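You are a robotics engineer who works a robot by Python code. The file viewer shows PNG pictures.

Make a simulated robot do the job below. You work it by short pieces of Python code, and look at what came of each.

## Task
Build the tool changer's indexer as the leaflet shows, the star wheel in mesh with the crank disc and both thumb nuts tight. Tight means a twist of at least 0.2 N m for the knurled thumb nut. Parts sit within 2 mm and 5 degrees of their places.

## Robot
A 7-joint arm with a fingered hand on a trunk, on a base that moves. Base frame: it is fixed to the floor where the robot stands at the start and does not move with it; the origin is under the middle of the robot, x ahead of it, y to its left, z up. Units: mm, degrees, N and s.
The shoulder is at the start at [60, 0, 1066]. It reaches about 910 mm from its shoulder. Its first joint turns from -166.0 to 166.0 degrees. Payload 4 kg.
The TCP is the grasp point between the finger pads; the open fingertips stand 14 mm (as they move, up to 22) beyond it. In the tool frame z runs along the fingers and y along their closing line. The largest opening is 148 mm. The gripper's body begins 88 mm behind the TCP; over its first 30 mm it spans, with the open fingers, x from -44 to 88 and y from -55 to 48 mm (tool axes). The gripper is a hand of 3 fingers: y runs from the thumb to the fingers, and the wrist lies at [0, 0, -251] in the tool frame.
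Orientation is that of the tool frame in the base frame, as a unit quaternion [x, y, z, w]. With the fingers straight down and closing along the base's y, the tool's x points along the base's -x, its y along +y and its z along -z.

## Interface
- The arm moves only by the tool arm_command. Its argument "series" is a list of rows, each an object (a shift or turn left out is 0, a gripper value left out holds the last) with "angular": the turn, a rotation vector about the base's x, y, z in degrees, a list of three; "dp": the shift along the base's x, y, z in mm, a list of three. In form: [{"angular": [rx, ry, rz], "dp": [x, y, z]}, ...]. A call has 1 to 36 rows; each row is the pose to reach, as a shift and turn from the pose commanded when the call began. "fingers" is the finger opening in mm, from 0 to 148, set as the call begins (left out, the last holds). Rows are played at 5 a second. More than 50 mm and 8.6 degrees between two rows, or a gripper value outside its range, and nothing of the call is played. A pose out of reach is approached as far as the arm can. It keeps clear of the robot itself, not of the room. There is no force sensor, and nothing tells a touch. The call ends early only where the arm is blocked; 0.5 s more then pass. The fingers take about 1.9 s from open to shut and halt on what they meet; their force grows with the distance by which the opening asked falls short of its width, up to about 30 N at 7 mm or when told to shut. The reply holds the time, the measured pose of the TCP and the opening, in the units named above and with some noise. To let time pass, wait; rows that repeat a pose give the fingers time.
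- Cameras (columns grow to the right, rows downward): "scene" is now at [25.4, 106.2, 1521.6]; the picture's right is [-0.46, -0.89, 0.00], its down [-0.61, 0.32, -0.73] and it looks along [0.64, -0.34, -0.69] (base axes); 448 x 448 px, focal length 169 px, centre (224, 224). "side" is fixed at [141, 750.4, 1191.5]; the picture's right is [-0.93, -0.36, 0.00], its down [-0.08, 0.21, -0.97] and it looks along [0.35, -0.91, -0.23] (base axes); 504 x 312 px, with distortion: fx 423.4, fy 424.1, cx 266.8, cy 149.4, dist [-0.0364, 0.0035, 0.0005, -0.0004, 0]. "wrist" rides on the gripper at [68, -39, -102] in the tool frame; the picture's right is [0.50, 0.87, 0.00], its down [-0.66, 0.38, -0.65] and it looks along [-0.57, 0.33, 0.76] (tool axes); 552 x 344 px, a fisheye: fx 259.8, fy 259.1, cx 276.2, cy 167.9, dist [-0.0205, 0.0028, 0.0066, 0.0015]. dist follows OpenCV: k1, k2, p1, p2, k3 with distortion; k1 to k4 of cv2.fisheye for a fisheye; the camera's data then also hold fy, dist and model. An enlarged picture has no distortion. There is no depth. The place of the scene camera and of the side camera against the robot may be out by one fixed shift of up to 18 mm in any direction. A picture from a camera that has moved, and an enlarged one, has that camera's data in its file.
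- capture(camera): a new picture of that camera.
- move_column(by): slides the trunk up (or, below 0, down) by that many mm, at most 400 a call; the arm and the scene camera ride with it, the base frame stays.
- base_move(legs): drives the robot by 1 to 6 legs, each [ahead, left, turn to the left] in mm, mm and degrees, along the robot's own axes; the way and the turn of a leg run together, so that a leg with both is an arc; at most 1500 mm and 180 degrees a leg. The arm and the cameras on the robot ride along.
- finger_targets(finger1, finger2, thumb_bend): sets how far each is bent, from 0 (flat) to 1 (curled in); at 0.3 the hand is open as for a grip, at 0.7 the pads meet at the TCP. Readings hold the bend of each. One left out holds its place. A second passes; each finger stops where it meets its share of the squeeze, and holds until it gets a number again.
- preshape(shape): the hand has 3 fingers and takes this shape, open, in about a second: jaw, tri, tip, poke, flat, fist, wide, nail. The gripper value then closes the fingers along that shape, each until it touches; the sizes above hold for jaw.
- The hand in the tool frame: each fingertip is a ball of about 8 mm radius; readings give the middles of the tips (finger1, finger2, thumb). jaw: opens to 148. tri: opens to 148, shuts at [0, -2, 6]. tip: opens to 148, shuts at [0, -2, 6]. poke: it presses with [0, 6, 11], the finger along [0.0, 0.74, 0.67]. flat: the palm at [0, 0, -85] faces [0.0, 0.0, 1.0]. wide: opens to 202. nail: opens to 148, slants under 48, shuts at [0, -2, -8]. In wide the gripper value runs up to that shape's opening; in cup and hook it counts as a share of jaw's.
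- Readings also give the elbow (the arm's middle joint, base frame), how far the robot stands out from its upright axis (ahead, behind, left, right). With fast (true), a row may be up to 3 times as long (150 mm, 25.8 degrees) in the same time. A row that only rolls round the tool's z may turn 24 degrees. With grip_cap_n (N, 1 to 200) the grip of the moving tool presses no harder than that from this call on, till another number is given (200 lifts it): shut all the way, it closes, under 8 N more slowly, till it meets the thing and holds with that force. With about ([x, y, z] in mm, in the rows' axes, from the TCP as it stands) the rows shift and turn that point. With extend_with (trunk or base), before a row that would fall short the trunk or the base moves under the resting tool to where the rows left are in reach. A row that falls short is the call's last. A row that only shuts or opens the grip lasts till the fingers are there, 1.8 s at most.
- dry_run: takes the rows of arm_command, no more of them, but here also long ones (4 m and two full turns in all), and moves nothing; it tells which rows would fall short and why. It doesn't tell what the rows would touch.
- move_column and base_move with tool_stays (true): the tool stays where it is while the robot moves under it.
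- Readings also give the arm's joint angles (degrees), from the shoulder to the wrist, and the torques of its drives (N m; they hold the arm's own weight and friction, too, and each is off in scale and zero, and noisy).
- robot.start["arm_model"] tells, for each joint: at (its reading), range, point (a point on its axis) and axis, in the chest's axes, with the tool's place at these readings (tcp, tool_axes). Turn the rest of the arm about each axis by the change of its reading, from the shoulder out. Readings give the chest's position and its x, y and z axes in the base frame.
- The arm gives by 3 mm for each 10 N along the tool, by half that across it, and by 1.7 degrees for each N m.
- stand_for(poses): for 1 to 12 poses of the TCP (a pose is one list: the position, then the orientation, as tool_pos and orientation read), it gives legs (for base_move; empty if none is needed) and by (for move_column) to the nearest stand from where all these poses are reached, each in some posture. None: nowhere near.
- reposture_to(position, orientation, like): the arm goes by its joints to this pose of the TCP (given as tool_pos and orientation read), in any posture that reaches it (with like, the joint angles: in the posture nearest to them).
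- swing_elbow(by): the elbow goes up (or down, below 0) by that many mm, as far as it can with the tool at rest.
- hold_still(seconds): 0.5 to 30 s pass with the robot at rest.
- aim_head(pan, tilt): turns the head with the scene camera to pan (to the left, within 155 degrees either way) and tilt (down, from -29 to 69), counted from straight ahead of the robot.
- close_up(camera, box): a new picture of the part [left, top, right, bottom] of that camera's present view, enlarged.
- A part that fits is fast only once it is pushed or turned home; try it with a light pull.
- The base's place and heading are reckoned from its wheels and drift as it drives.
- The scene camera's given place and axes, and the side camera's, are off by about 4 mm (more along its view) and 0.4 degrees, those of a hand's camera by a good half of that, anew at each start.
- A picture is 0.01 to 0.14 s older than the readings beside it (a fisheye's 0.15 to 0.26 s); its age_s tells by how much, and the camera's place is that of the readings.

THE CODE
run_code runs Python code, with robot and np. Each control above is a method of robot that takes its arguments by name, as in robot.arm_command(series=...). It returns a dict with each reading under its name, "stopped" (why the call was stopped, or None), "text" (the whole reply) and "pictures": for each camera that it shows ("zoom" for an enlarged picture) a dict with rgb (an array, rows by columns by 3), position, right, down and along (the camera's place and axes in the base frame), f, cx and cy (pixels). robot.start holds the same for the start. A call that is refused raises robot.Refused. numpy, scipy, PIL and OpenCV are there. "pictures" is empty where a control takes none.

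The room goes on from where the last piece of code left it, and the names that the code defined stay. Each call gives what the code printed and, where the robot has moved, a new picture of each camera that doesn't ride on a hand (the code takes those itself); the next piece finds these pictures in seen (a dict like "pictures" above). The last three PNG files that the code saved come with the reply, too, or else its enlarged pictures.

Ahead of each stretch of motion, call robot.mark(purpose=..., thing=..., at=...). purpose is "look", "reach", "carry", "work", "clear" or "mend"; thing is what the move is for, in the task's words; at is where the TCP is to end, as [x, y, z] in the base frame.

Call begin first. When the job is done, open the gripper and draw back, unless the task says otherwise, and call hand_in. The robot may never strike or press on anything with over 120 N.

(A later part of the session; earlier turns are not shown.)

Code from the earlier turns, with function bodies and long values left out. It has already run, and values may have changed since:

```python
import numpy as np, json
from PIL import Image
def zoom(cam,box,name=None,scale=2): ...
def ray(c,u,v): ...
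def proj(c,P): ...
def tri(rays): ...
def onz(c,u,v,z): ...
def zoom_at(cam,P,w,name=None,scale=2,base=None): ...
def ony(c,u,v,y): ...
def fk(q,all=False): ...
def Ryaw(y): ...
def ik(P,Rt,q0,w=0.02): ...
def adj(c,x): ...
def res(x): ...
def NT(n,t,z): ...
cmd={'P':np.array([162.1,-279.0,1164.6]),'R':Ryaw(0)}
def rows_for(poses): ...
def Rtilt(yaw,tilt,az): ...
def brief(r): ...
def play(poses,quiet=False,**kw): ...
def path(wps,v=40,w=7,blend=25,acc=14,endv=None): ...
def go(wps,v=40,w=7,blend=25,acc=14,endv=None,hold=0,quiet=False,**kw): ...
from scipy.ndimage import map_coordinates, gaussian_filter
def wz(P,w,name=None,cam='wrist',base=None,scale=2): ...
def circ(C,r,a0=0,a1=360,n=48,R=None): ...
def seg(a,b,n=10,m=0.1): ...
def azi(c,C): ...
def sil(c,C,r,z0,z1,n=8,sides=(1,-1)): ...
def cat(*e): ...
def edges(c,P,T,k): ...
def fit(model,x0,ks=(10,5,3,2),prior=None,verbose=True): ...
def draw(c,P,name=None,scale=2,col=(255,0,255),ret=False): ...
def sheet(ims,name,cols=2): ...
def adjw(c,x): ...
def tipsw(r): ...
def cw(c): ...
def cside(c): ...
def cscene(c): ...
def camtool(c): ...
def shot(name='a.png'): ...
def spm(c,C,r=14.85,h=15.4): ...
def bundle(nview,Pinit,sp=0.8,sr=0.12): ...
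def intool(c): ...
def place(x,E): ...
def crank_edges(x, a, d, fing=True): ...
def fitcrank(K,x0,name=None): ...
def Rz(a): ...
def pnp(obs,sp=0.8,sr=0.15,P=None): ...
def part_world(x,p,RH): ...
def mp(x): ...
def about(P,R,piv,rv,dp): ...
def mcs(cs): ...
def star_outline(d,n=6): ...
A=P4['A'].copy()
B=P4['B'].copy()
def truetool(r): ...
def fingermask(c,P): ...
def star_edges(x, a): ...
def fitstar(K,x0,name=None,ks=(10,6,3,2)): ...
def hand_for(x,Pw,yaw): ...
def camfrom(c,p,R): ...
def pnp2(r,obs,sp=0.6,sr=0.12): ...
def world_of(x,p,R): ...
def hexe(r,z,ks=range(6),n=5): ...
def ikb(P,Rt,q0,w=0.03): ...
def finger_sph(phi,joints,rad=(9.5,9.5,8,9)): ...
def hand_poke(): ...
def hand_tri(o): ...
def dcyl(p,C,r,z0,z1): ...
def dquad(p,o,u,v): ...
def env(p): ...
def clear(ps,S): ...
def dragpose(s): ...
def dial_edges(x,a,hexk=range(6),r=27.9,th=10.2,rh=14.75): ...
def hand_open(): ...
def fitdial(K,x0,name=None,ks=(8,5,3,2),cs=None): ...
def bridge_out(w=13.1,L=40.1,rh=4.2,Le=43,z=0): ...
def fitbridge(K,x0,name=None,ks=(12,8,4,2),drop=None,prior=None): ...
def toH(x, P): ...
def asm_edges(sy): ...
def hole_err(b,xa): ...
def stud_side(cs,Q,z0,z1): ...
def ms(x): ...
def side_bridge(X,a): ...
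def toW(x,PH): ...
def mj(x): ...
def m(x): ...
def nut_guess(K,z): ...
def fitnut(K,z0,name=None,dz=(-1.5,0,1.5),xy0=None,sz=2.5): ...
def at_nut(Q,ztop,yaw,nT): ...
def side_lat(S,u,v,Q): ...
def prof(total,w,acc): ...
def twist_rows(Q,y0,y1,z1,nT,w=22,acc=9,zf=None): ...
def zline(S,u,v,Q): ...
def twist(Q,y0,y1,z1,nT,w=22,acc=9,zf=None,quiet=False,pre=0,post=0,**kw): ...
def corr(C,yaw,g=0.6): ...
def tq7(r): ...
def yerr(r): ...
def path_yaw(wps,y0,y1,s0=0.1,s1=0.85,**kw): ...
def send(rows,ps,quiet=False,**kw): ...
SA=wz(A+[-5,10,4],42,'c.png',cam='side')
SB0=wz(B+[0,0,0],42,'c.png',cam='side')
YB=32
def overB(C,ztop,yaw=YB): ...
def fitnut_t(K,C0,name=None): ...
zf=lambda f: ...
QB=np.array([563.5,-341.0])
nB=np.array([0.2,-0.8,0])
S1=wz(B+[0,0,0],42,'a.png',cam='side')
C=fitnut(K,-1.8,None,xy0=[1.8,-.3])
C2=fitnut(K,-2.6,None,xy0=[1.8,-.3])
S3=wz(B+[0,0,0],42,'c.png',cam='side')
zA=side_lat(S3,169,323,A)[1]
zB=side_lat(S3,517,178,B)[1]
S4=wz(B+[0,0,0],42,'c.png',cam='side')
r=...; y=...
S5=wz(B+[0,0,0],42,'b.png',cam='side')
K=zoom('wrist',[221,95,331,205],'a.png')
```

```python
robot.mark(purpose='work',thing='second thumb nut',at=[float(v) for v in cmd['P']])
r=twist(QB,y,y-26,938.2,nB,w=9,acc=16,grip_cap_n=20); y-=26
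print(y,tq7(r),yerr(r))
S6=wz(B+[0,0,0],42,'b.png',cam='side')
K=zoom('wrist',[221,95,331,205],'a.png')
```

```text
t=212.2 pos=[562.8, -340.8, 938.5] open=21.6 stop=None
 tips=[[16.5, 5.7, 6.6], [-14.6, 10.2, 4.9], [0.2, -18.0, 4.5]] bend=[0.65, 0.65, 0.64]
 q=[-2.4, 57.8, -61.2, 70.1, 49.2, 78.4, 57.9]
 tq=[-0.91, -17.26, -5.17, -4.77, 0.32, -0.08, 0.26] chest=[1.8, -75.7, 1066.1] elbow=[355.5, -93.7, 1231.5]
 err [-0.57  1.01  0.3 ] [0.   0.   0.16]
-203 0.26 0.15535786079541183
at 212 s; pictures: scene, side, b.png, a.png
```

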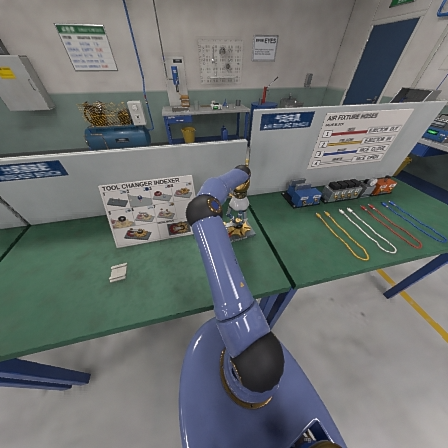

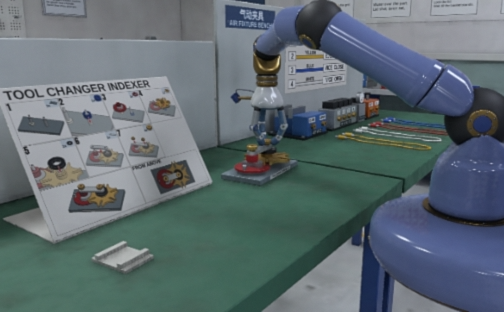

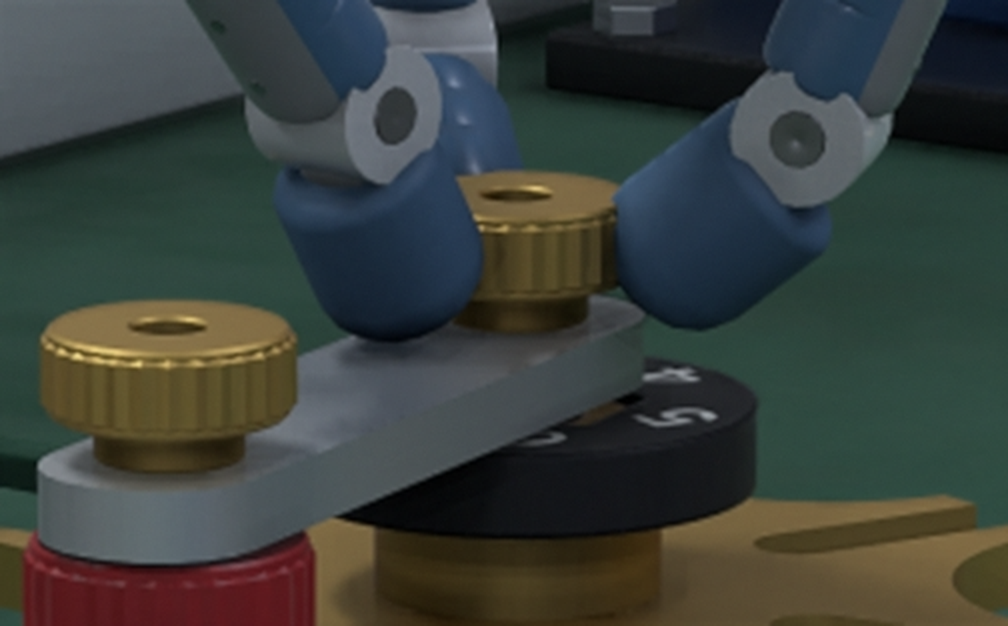

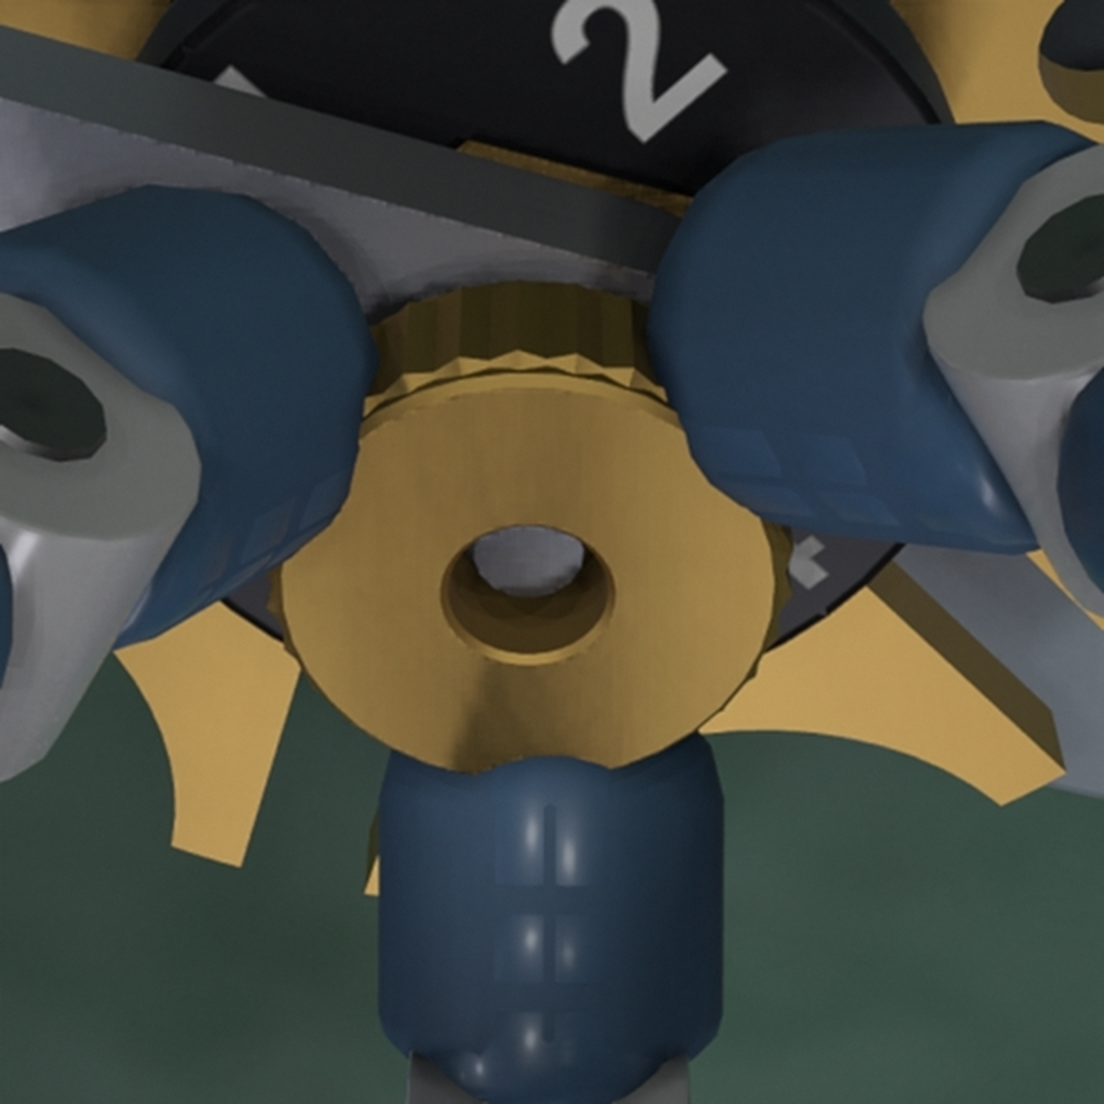

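```python
K6=K
r=twist(QB,y,y-20,938.2,nB,w=8,acc=14); y-=20
print(y,tq7(r),yerr(r))
S7=wz(B+[0,0,0],42,'b.png',cam='side')
K=zoom('wrist',[221,95,331,205],'a.png')
```

```text
t=213.2 pos=[564.7, -343.1, 938.8] open=20.9 stop=None
 tips=[[12.6, 10.0, 5.8], [-15.0, 11.6, 6.1], [0.2, -18.0, 4.5]] bend=[0.66, 0.65, 0.64]
 q=[-3.6, 59.8, -65.2, 70.0, 52.9, 80.1, 76.7]
 tq=[-0.85, -16.82, -4.91, -3.54, 0.12, 0.87, 0.23] chest=[0.6, -74.2, 1066.8] elbow=[360.6, -89.8, 1223.2]
 err [ 1.6  -1.38  0.6 ] [ 0.06 -0.15 -0.07]
-223 0.23 -0.0707297006734152
at 213 s; pictures: scene, side, b.png, a.png
```

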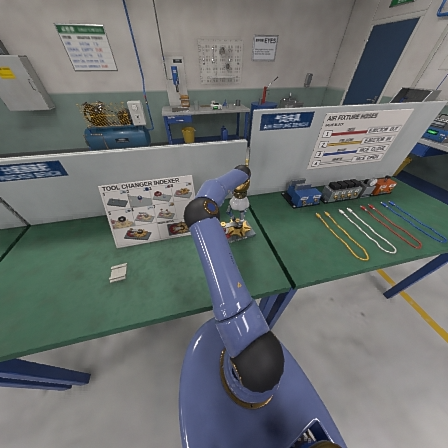

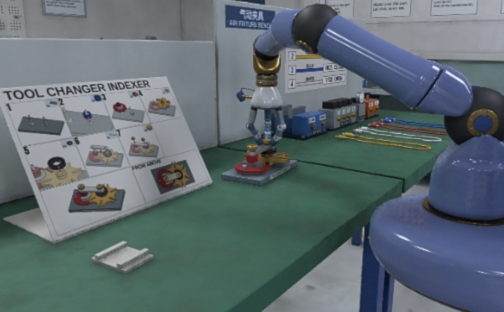

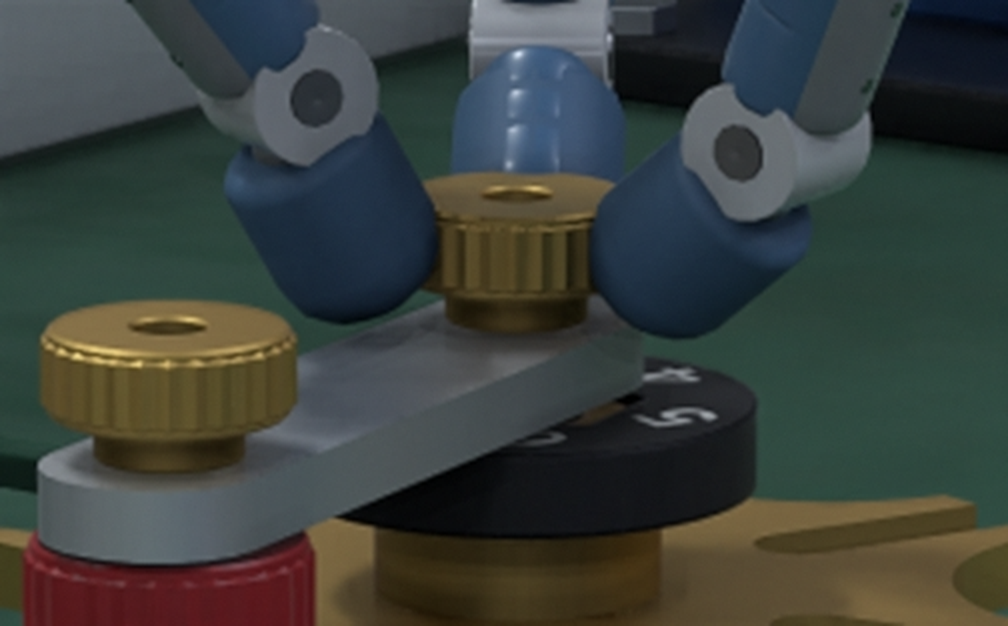

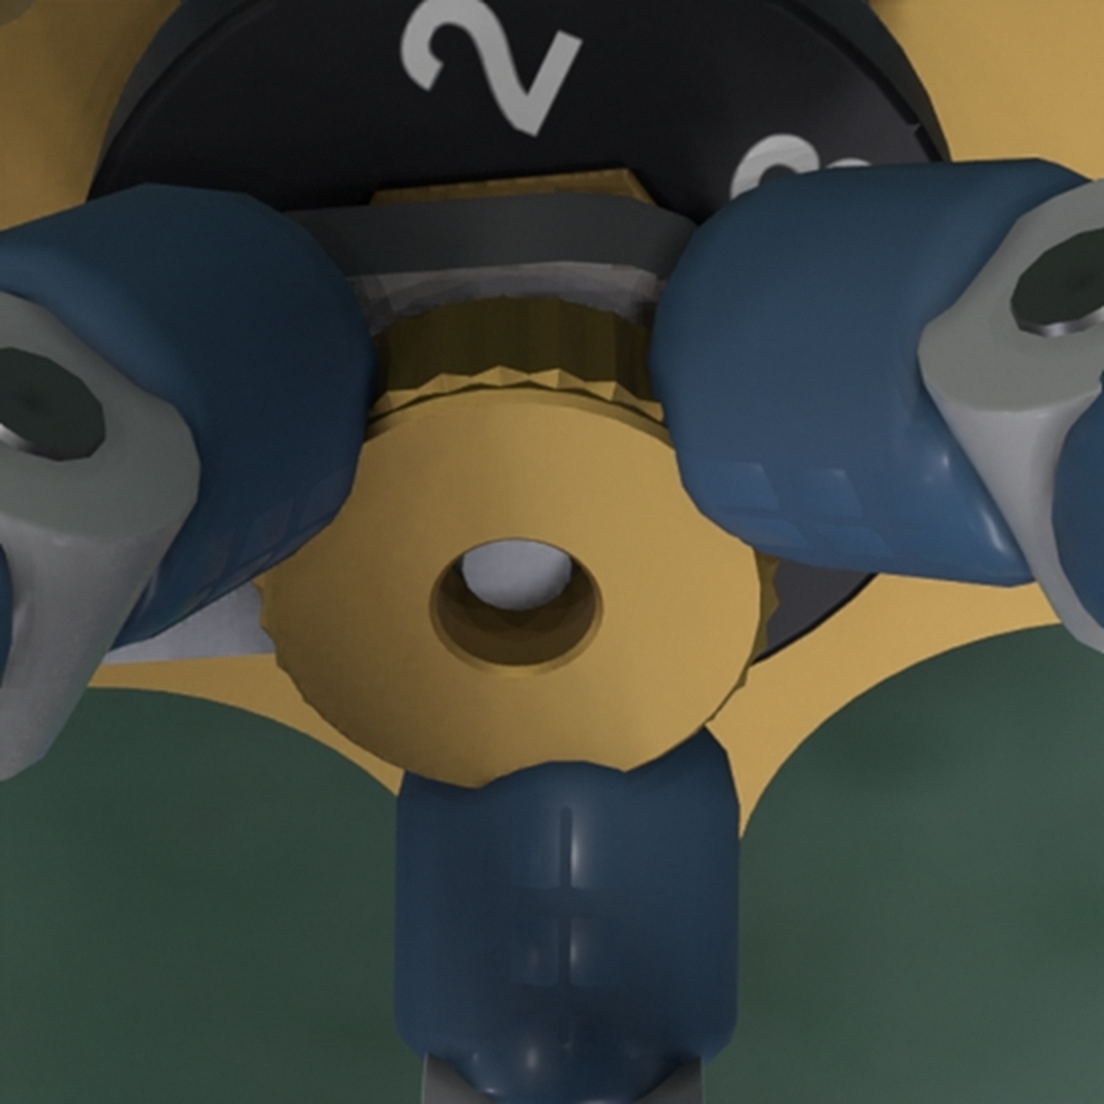

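```python
K7=K; KK=[];SS=[]
for i in range(2):
    r=twist(QB,y,y-21,938.1,nB,w=11,acc=22,quiet=True); y-=21
    print(y,r['clock'],r['opening'],tq7(r),round(yerr(r),2),r['fingertips'],r['joint torques'])
    KK.append(zoom('wrist',[221,95,331,205],'a%d.png'%i)); SS.append(wz(B+[0,0,0],42,'b.png',cam='side'))
    if tq7(r)>=0.36: break
```

```text
-244 214.1 21.0 0.34 0.4 [[14.8, 6.6, 6.5], [-12.4, 13.7, 4.9], [0.2, -18.0, 4.5]] [-2.11, -16.94, -4.14, -3.43, 0.53, 0.97, 0.34]
-265 215.0 20.9 0.28 0.03 [[6.9, 12.9, 3.9], [-12.4, 13.7, 4.9], [-0.2, -19.0, 6.6]] [-5.63, -17.28, -2.36, -4.71, 2.09, 1.35, 0.28]
at 215 s; pictures: scene, side, a0.png, a1.png, b.png
```

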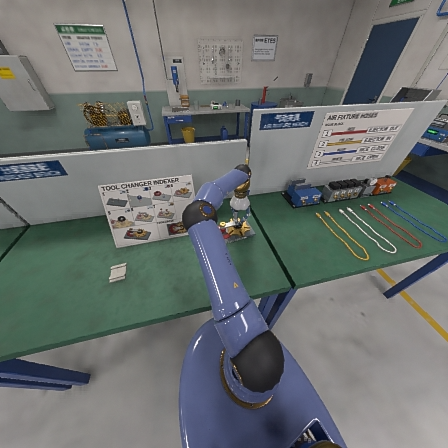

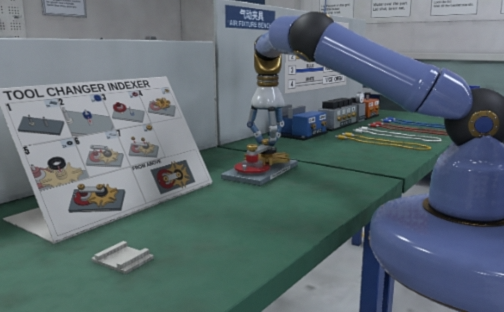

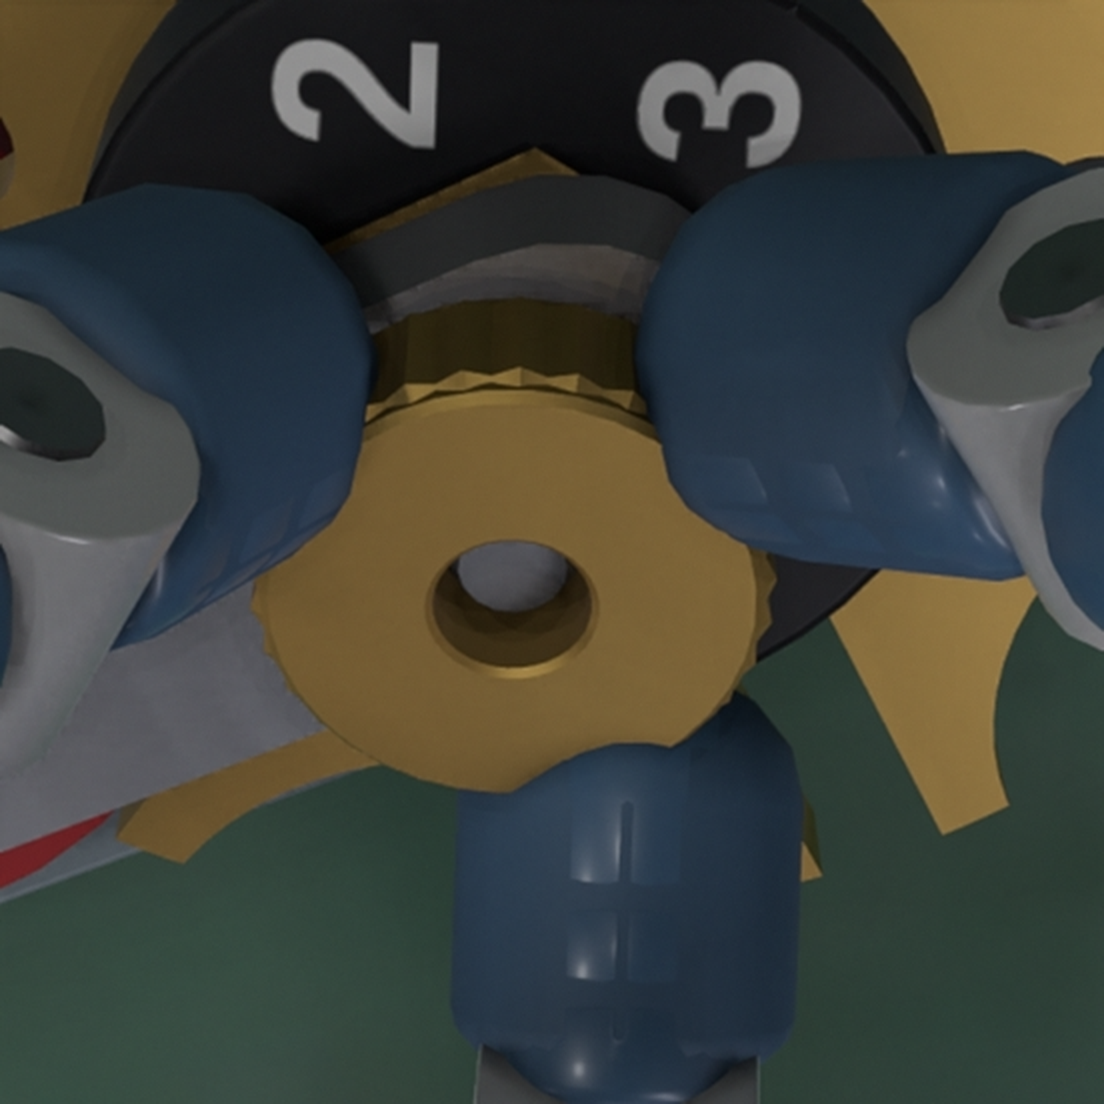

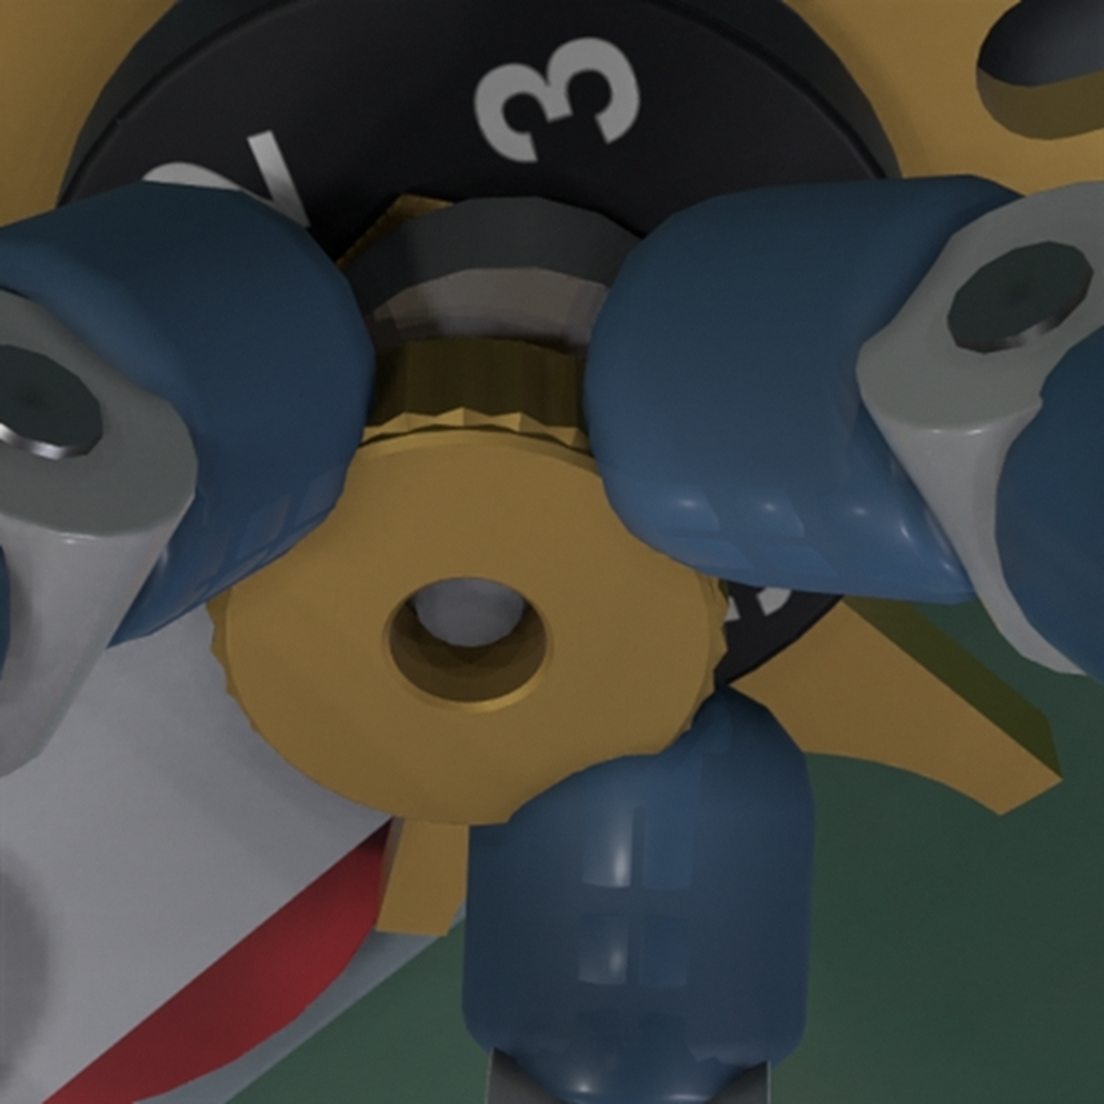

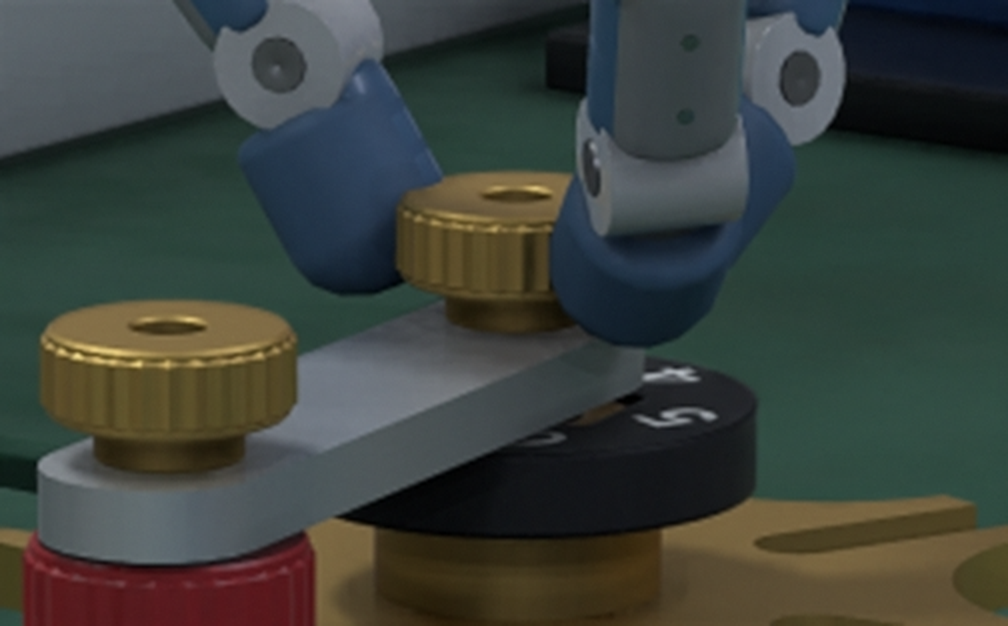

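```python
import cv2
def shift(Sa,Sb,box):
    l,t,r_,b=[v//2 for v in box]
    a=cv2.GaussianBlur(Sa['rgb'].astype(np.float32).mean(2),(0,0),1.0)[t:b,l:r_]; b_=cv2.GaussianBlur(Sb['rgb'].astype(np.float32).mean(2),(0,0),1.0)[t:b,l:r_]
    M=np.eye(2,3,dtype=np.float32)
    try: cc,M=cv2.findTransformECC(np.ascontiguousarray(a),np.ascontiguousarray(b_),M,cv2.MOTION_TRANSLATION,(3,100,1e-6),None,1)
    except Exception as e: return None
    return np.round(M[:,2]*0.23,2).tolist()
for nm,Sx in [('S1',S1),('S3',S3),('S4',S4),('S5',S5),('S6',S6),('S7',S7),('-244',SS[0]),('-265',SS[1])]:
    print(nm,'nutA',shift(SB0,Sx,(30,290,200,440)),'bridgeA',shift(SB0,Sx,(26,476,200,580)),'knob',shift(SB0,Sx,(10,570,330,624)),'dial',shift(SB0,Sx,(650,420,790,560)),'bridgeB',shift(SB0,Sx,(420,370,620,440)),'nutB',shift(S7,Sx,(480,165,560,210)))
def knurl_phase(S,Q,z,az0,az1):
    cs=cside(S); im=S['rgb'].astype(float)[...,0]; az=np.arange(az0,az1,0.5)
    v=0
    for dz in (-3,-4,-5,-6,-7):
        P=np.c_[Q[0]+14.3*np.cos(np.radians(az)),Q[1]+14.3*np.sin(np.radians(az)),np.full(len(az),z+dz)]
        q=proj(cs,P)-.5; v=v+map_coordinates(im,[q[:,1],q[:,0]],order=1)
    v=np.log(v); v=v-gaussian_filter(v,12); c=(v*np.hanning(len(v))*np.exp(-2j*np.pi*az/12)).sum()
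    return round(np.degrees(np.angle(c))/30,1),round(abs(c),1)
for nm,Sx in [('S6',S6),('S7',S7),('-244',SS[0]),('-265',SS[1])]: print(nm,knurl_phase(Sx,B,935.1,96,128),knurl_phase(Sx,A,935.1,80,145))
for nm,Sx in [('SB0',SB0),('S4',S4),('S5',S5)]: print(nm,knurl_phase(Sx,A,935.1,80,145))
ims=[Image.fromarray(s['rgb'][70:180,180:330]).resize((600,440),Image.LANCZOS) for s in (S4,S5,S6,S7,SS[0],SS[1])]
o=Image.new('RGB',(1800,880))
for i,m in enumerate(ims): o.paste(m,(600*(i%3),440*(i//3)))
o.save('a.png')
```

```text
S1 nutA [0.019999999552965164, 0.019999999552965164] bridgeA [0.009999999776482582, -0.009999999776482582] knob [0.0, 0.029999999329447746] dial [-0.03999999910593033, -0.07000000029802322] bridgeB [5.519999980926514, -2.3399999141693115] nutB [-2.1500000953674316, 0.8700000047683716]
S3 nutA [0.019999999552965164, 0.019999999552965164] bridgeA [0.009999999776482582, -0.009999999776482582] knob [-0.019999999552965164, 0.03999999910593033] dial [-0.029999999329447746, -0.07000000029802322] bridgeB [4.929999828338623, -2.0799999237060547] nutB None
S4 nutA [0.019999999552965164, 0.019999999552965164] bridgeA [0.009999999776482582, -0.009999999776482582] knob [-0.019999999552965164, 0.03999999910593033] dial [-0.03999999910593033, -0.07999999821186066] bridgeB [4.929999828338623, -2.0999999046325684] nutB None
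S5 nutA [0.009999999776482582, 0.17000000178813934] bridgeA [-0.009999999776482582, 0.05999999865889549] knob [0.009999999776482582, 0.03999999910593033] dial [0.009999999776482582, -0.03999999910593033] bridgeB [-7.820000171661377, 3.140000104904175] nutB None
S6 nutA [0.029999999329447746, 0.15000000596046448] bridgeA [-0.019999999552965164, 0.05999999865889549] knob [0.009999999776482582, 0.029999999329447746] dial [-0.0, -0.03999999910593033] bridgeB [0.5699999928474426, -0.14000000059604645] nutB [-0.2800000011920929, -0.10000000149011612]
S7 nutA [0.019999999552965164, 0.1599999964237213] bridgeA [-0.009999999776482582, 0.05999999865889549] knob [0.009999999776482582, 0.029999999329447746] dial [-0.009999999776482582, -0.029999999329447746] bridgeB [1.0399999618530273, -0.23999999463558197] nutB [0.0, 0.0]
-244 nutA [0.019999999552965164, 0.1599999964237213] bridgeA [-0.0, 0.05999999865889549] knob [0.009999999776482582, 0.029999999329447746] dial [-0.019999999552965164, -0.019999999552965164] bridgeB [10.199999809265137, -4.159999847412109] nutB [0.10999999940395355, -0.05999999865889549]
-265 nutA [0.029999999329447746, 0.15000000596046448] bridgeA [-0.009999999776482582, 0.05999999865889549] knob [0.009999999776482582, 0.03999999910593033] dial [0.0, -0.03999999910593033] bridgeB [-0.4699999988079071, 0.3400000035762787] nutB [-0.019999999552965164, 0.019999999552965164]
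S6 (np.float64(-5.9), np.float64(0.4)) (np.float64(-1.5), np.float64(1.0))
S7 (np.float64(0.4), np.float64(1.9)) (np.float64(-1.6), np.float64(1.2))
-244 (np.float64(2.7), np.float64(2.5)) (np.float64(-1.7), np.float64(1.4))
-265 (np.float64(-2.9), np.float64(3.6)) (np.float64(-1.8), np.float64(1.8))
SB0 (np.float64(-1.3), np.float64(1.2))
S4 (np.float64(-1.0), np.float64(0.7))
S5 (np.float64(-1.6), np.float64(0.7))
at 215 s; pictures: a.png
```

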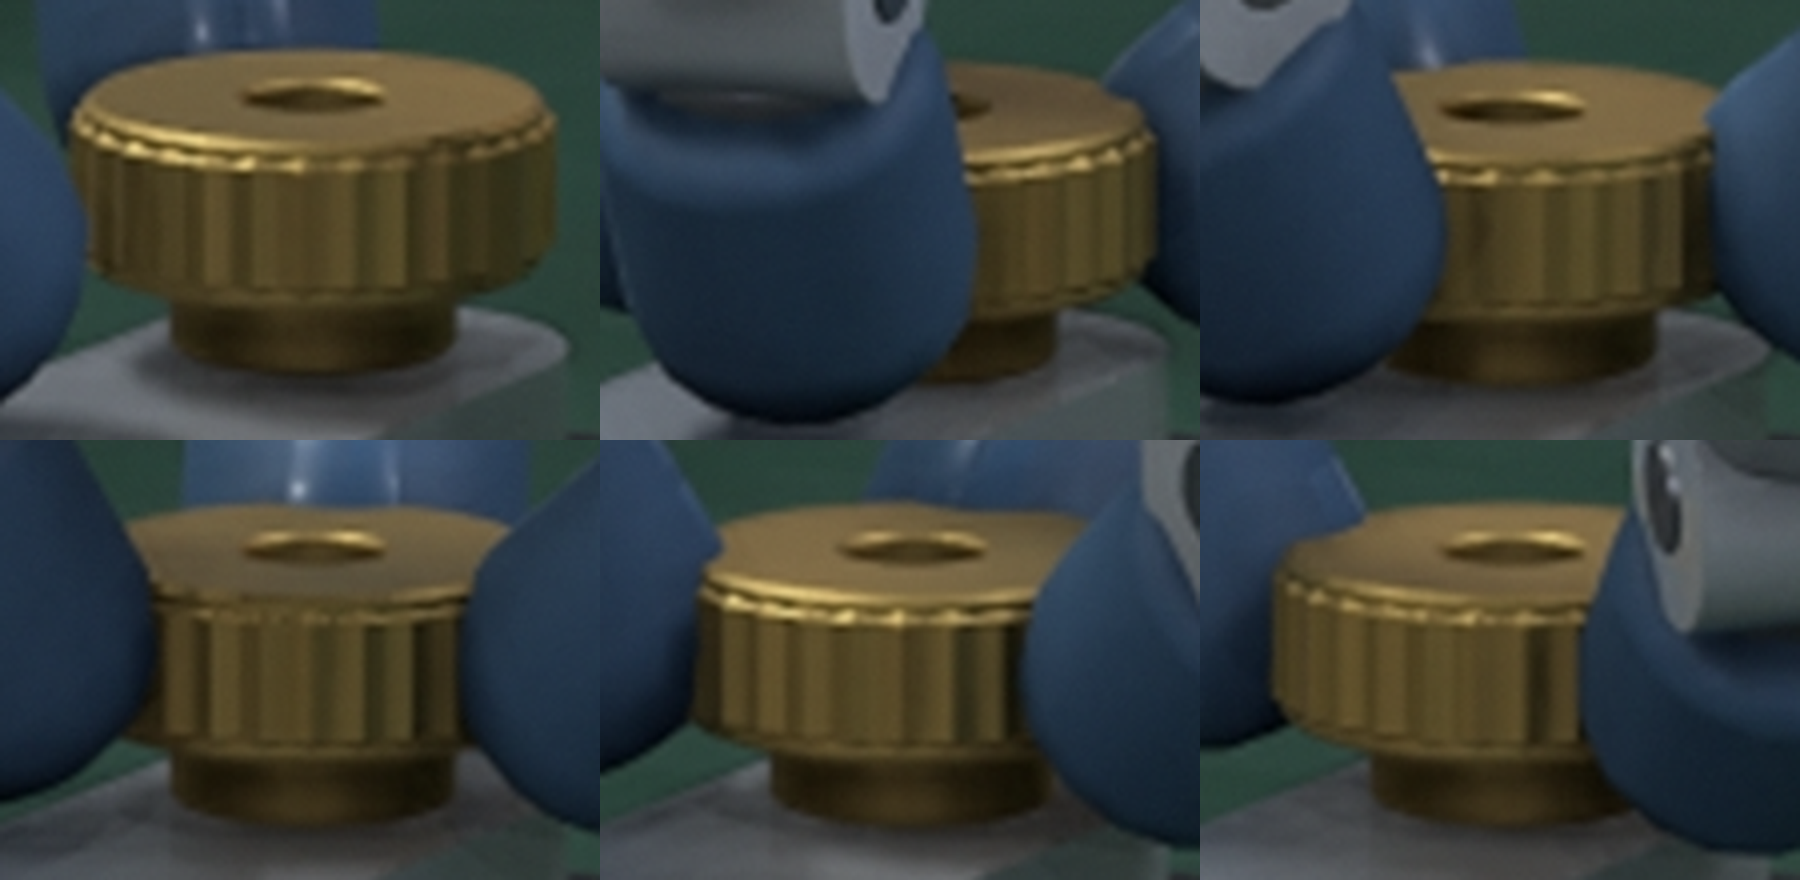

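```python
robot.mark(purpose='work',thing='second thumb nut',at=[float(v) for v in cmd['P']])
r=twist(QB,y,-224,938.0,nB,w=16,acc=14,pre=1,fingers=38); y=-224
K=zoom('wrist',[221,95,331,205]); C=fitnut(K,-4,'a.png',xy0=[1.8,-.3])
S8=wz(B+[0,0,0],42,'b.png',cam='side'); print(knurl_phase(S8,B,935.1,85,140),shift(SB0,S8,(30,290,200,440)))
```

```text
t=217.2 pos=[562.9, -341.6, 937.0] open=37.9 stop=None
 tips=[[22.7, 13.6, 6.1], [-23.2, 13.7, 6.2], [-0.3, -25.6, 6.6]] bend=[0.6, 0.6, 0.6]
 q=[-3.6, 59.8, -65.0, 69.9, 52.4, 80.2, 77.7]
 tq=[0.24, -16.74, -4.75, -3.71, -0.1, -0.1, 0.09] chest=[-0.2, -74.0, 1066.5] elbow=[361.1, -89.3, 1222.3]
 err [-0.19  0.11 -1.  ] [-0.06  0.15  0.21]
nut top in hand [ 2.22  0.2  -3.66] score 0.75
(np.float64(-3.0), np.float64(2.7)) [0.019999999552965164, 0.029999999329447746]
at 217 s; pictures: scene, side, a.png, b.png
```

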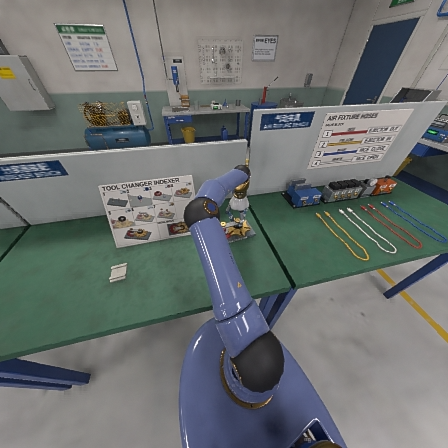

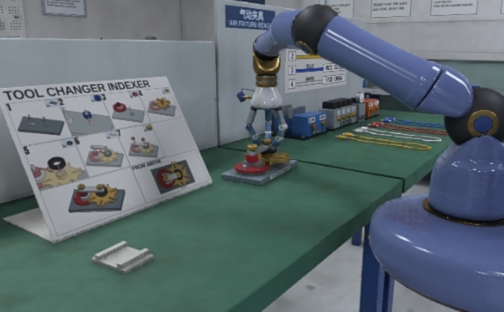

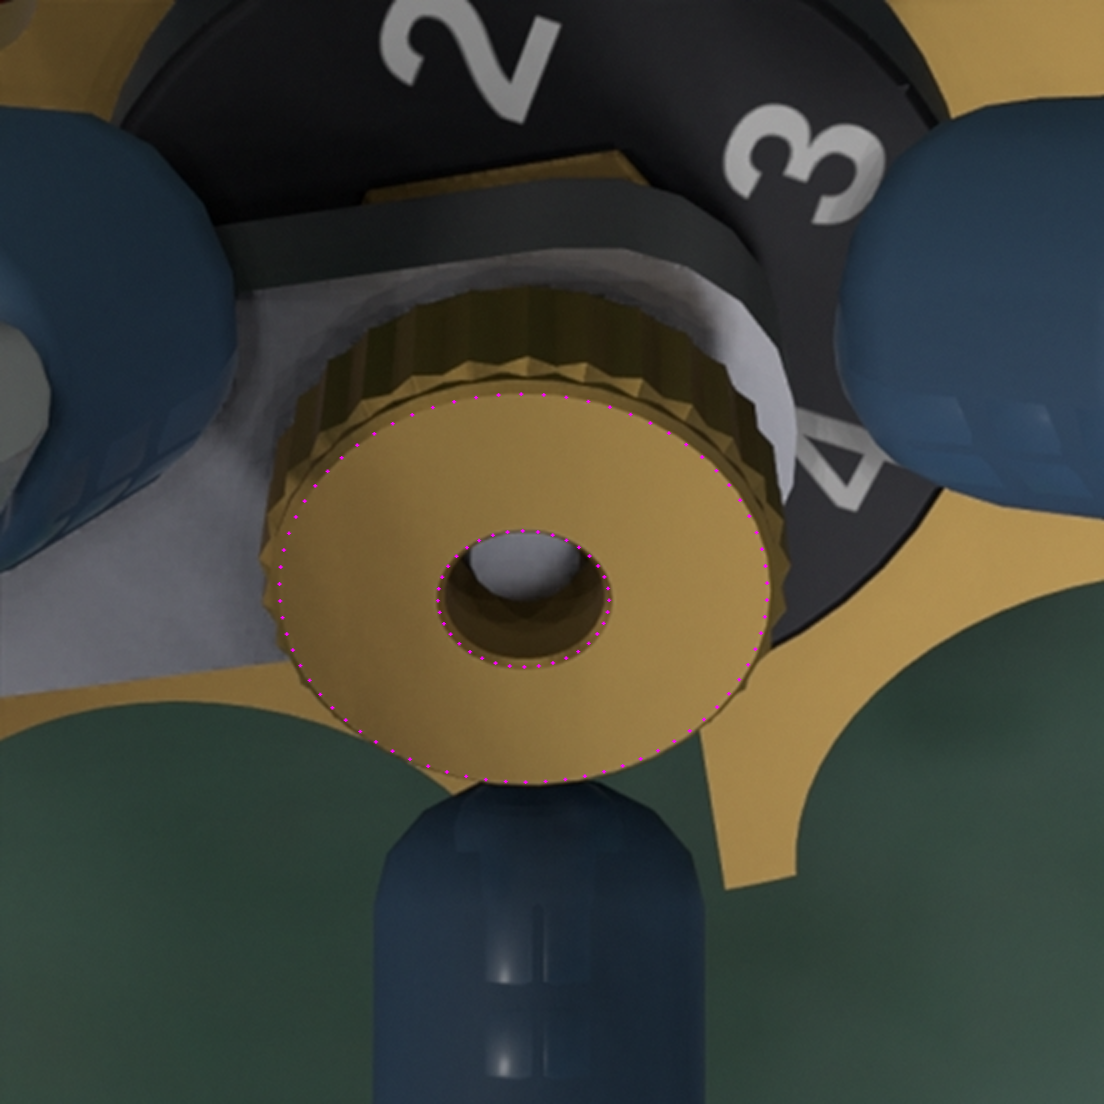

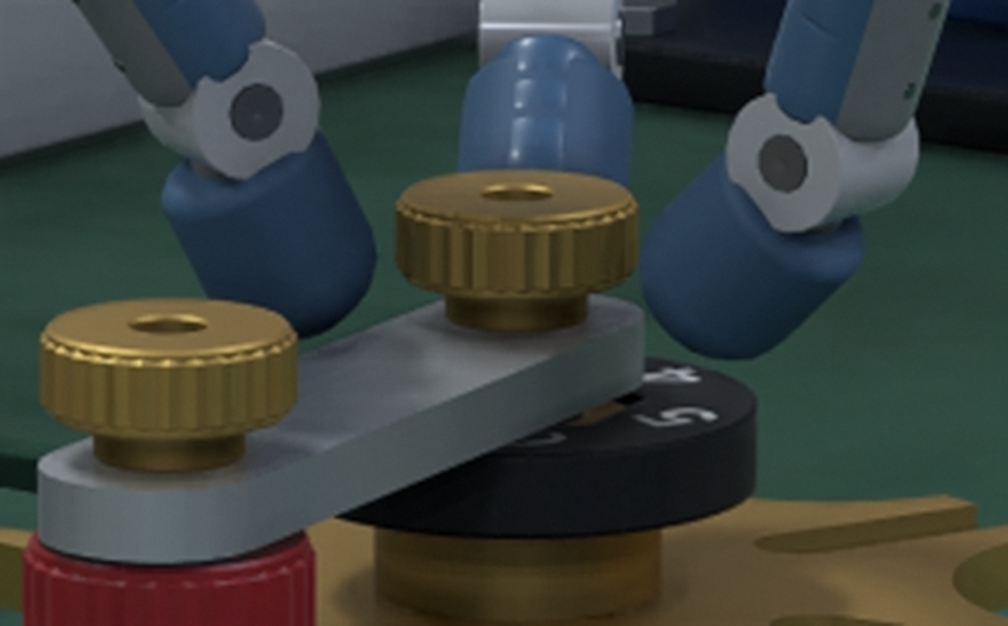

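```python
QB=QB+Rz(y).apply(np.r_[C[:2]-[1.7,-0.3],0])[:2]*0.6
robot.mark(purpose='work',thing='second thumb nut',at=[float(v) for v in cmd['P']])
r=twist(QB,y,y-24,937.8,nB,w=8,acc=12,pre=2,fingers=0,grip_cap_n=28); y-=24
print(y,tq7(r),yerr(r))
K=zoom('wrist',[221,95,331,205],'a.png')
S9=wz(B+[0,0,0],42,'b.png',cam='side'); print(knurl_phase(S9,B,935.1,96,128),shift(SB0,S9,(30,290,200,440)))
```

```text
t=219.7 pos=[563.9, -340.9, 937.4] open=22.9 stop=None
 tips=[[18.5, 4.4, 4.6], [-12.1, 13.7, 4.6], [0.4, -16.8, 5.7]] bend=[0.66, 0.66, 0.64]
 q=[-4.8, 62.0, -69.0, 70.2, 56.2, 82.0, 100.2]
 tq=[1.42, -17.84, -7.53, -3.63, -0.84, -0.15, 0.15] chest=[1.4, -75.1, 1066.5] elbow=[365.7, -83.9, 1212.5]
 err [ 1.5   0.58 -0.4 ] [-0.13  0.22  0.02]
-248 0.15 0.015920549169888266
(np.float64(-3.2), np.float64(2.7)) [0.019999999552965164, 0.1599999964237213]
at 220 s; pictures: scene, side, a.png, b.png
```

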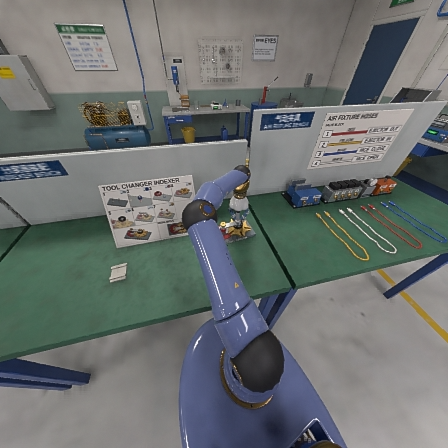

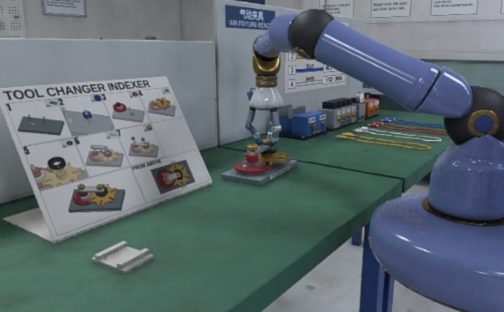

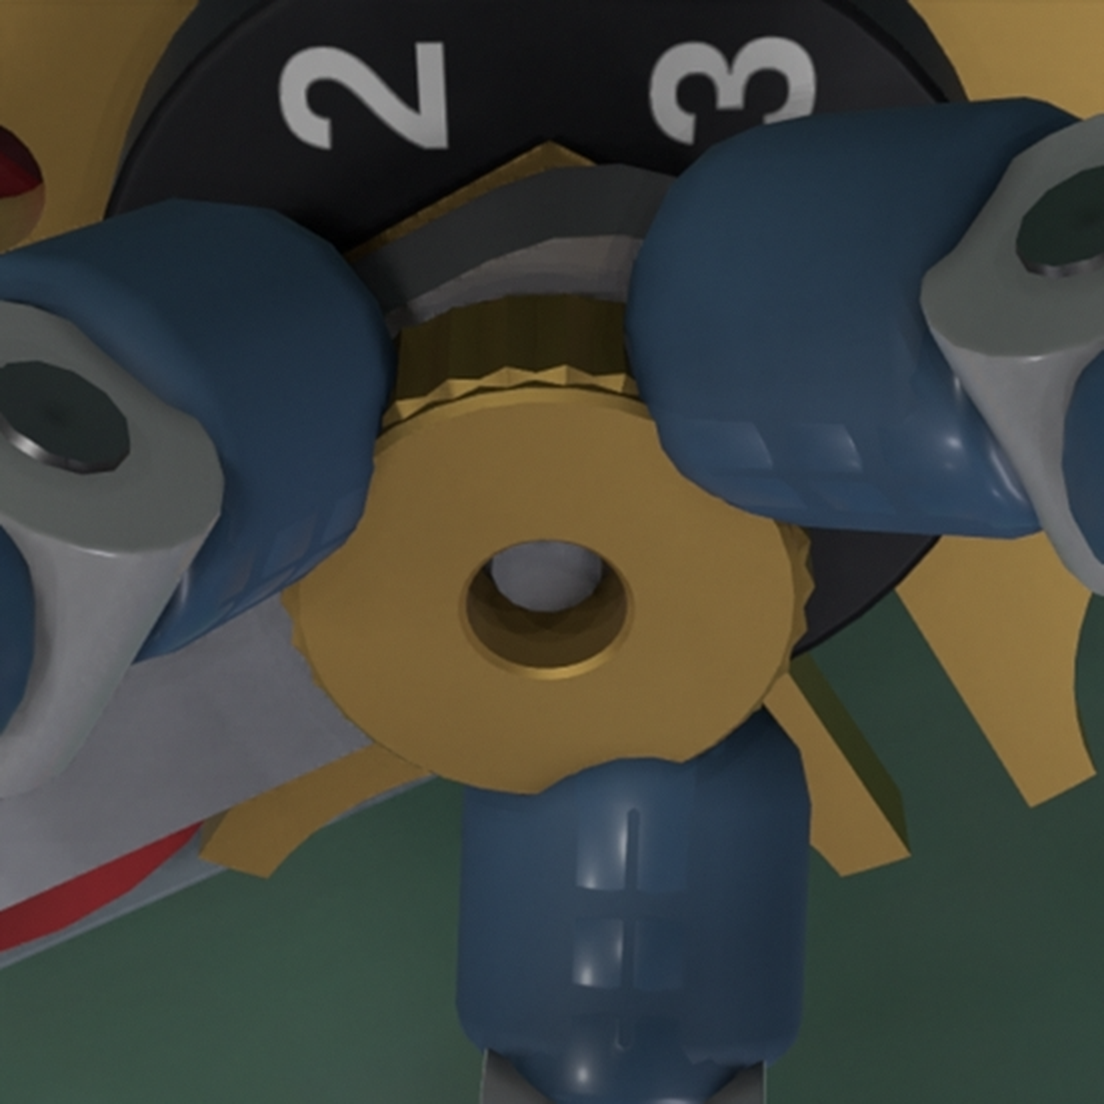

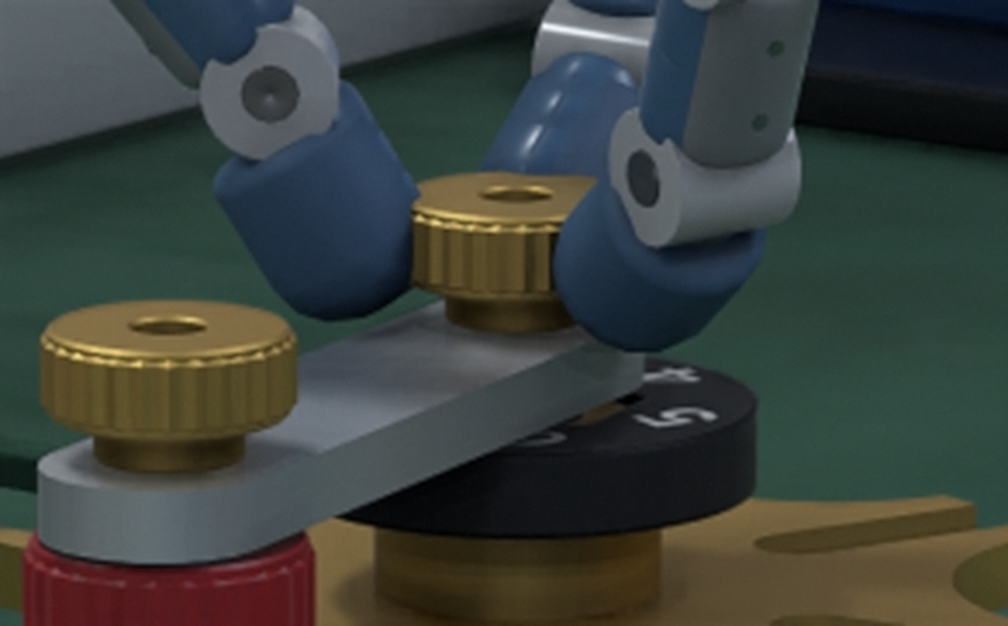

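```python
SS2=[];KK2=[]
for i in range(3):
    r=twist(QB,y,y-9,937.8,nB,w=9,acc=20,quiet=True); y-=9
    KK2.append(zoom('wrist',[221,95,331,205],'a%d.png'%(i%2))); SS2.append(wz(B+[0,0,0],42,'b.png',cam='side'))
    print(y,r['clock'],r['opening'],tq7(r),round(yerr(r),2),r['fingertips'],r['joint torques'],knurl_phase(SS2[-1],B,935.1,78,116))
    if tq7(r)>=0.45 or abs(r['joint torques'][4])>3: break
print(knurl_phase(S9,B,935.1,78,116),knurl_phase(S8,B,935.1,78,116))
```

```text
-257 220.4 22.2 0.44 0.4 [[17.1, 2.8, 4.3], [-10.7, 14.4, 3.7], [0.4, -16.8, 5.7]] [1.5, -18.54, -7.4, -3.08, -0.89, -0.05, 0.44] (np.float64(1.5), np.float64(0.7))
-266 221.1 18.1 0.15 -0.35 [[5.1, 9.2, 2.2], [-8.0, -15.7, -7.1], [0.4, -4.8, -0.8]] [-7.48, -18.44, -1.63, -1.95, 0.36, 6.56, 0.15] (np.float64(2.7), np.float64(0.7))
-275 222.0 6.7 -0.03 -0.59 [[12.2, 6.6, 5.0], [-11.6, -10.9, 3.8], [0.0, -4.2, 2.1]] [-5.09, -10.8, 1.28, -0.03, 0.14, 4.71, -0.03] (np.float64(1.5), np.float64(0.8))
(np.float64(1.0), np.float64(0.8)) (np.float64(1.7), np.float64(1.9))
at 222 s; pictures: scene, side, a1.png, a0.png, b.png
```

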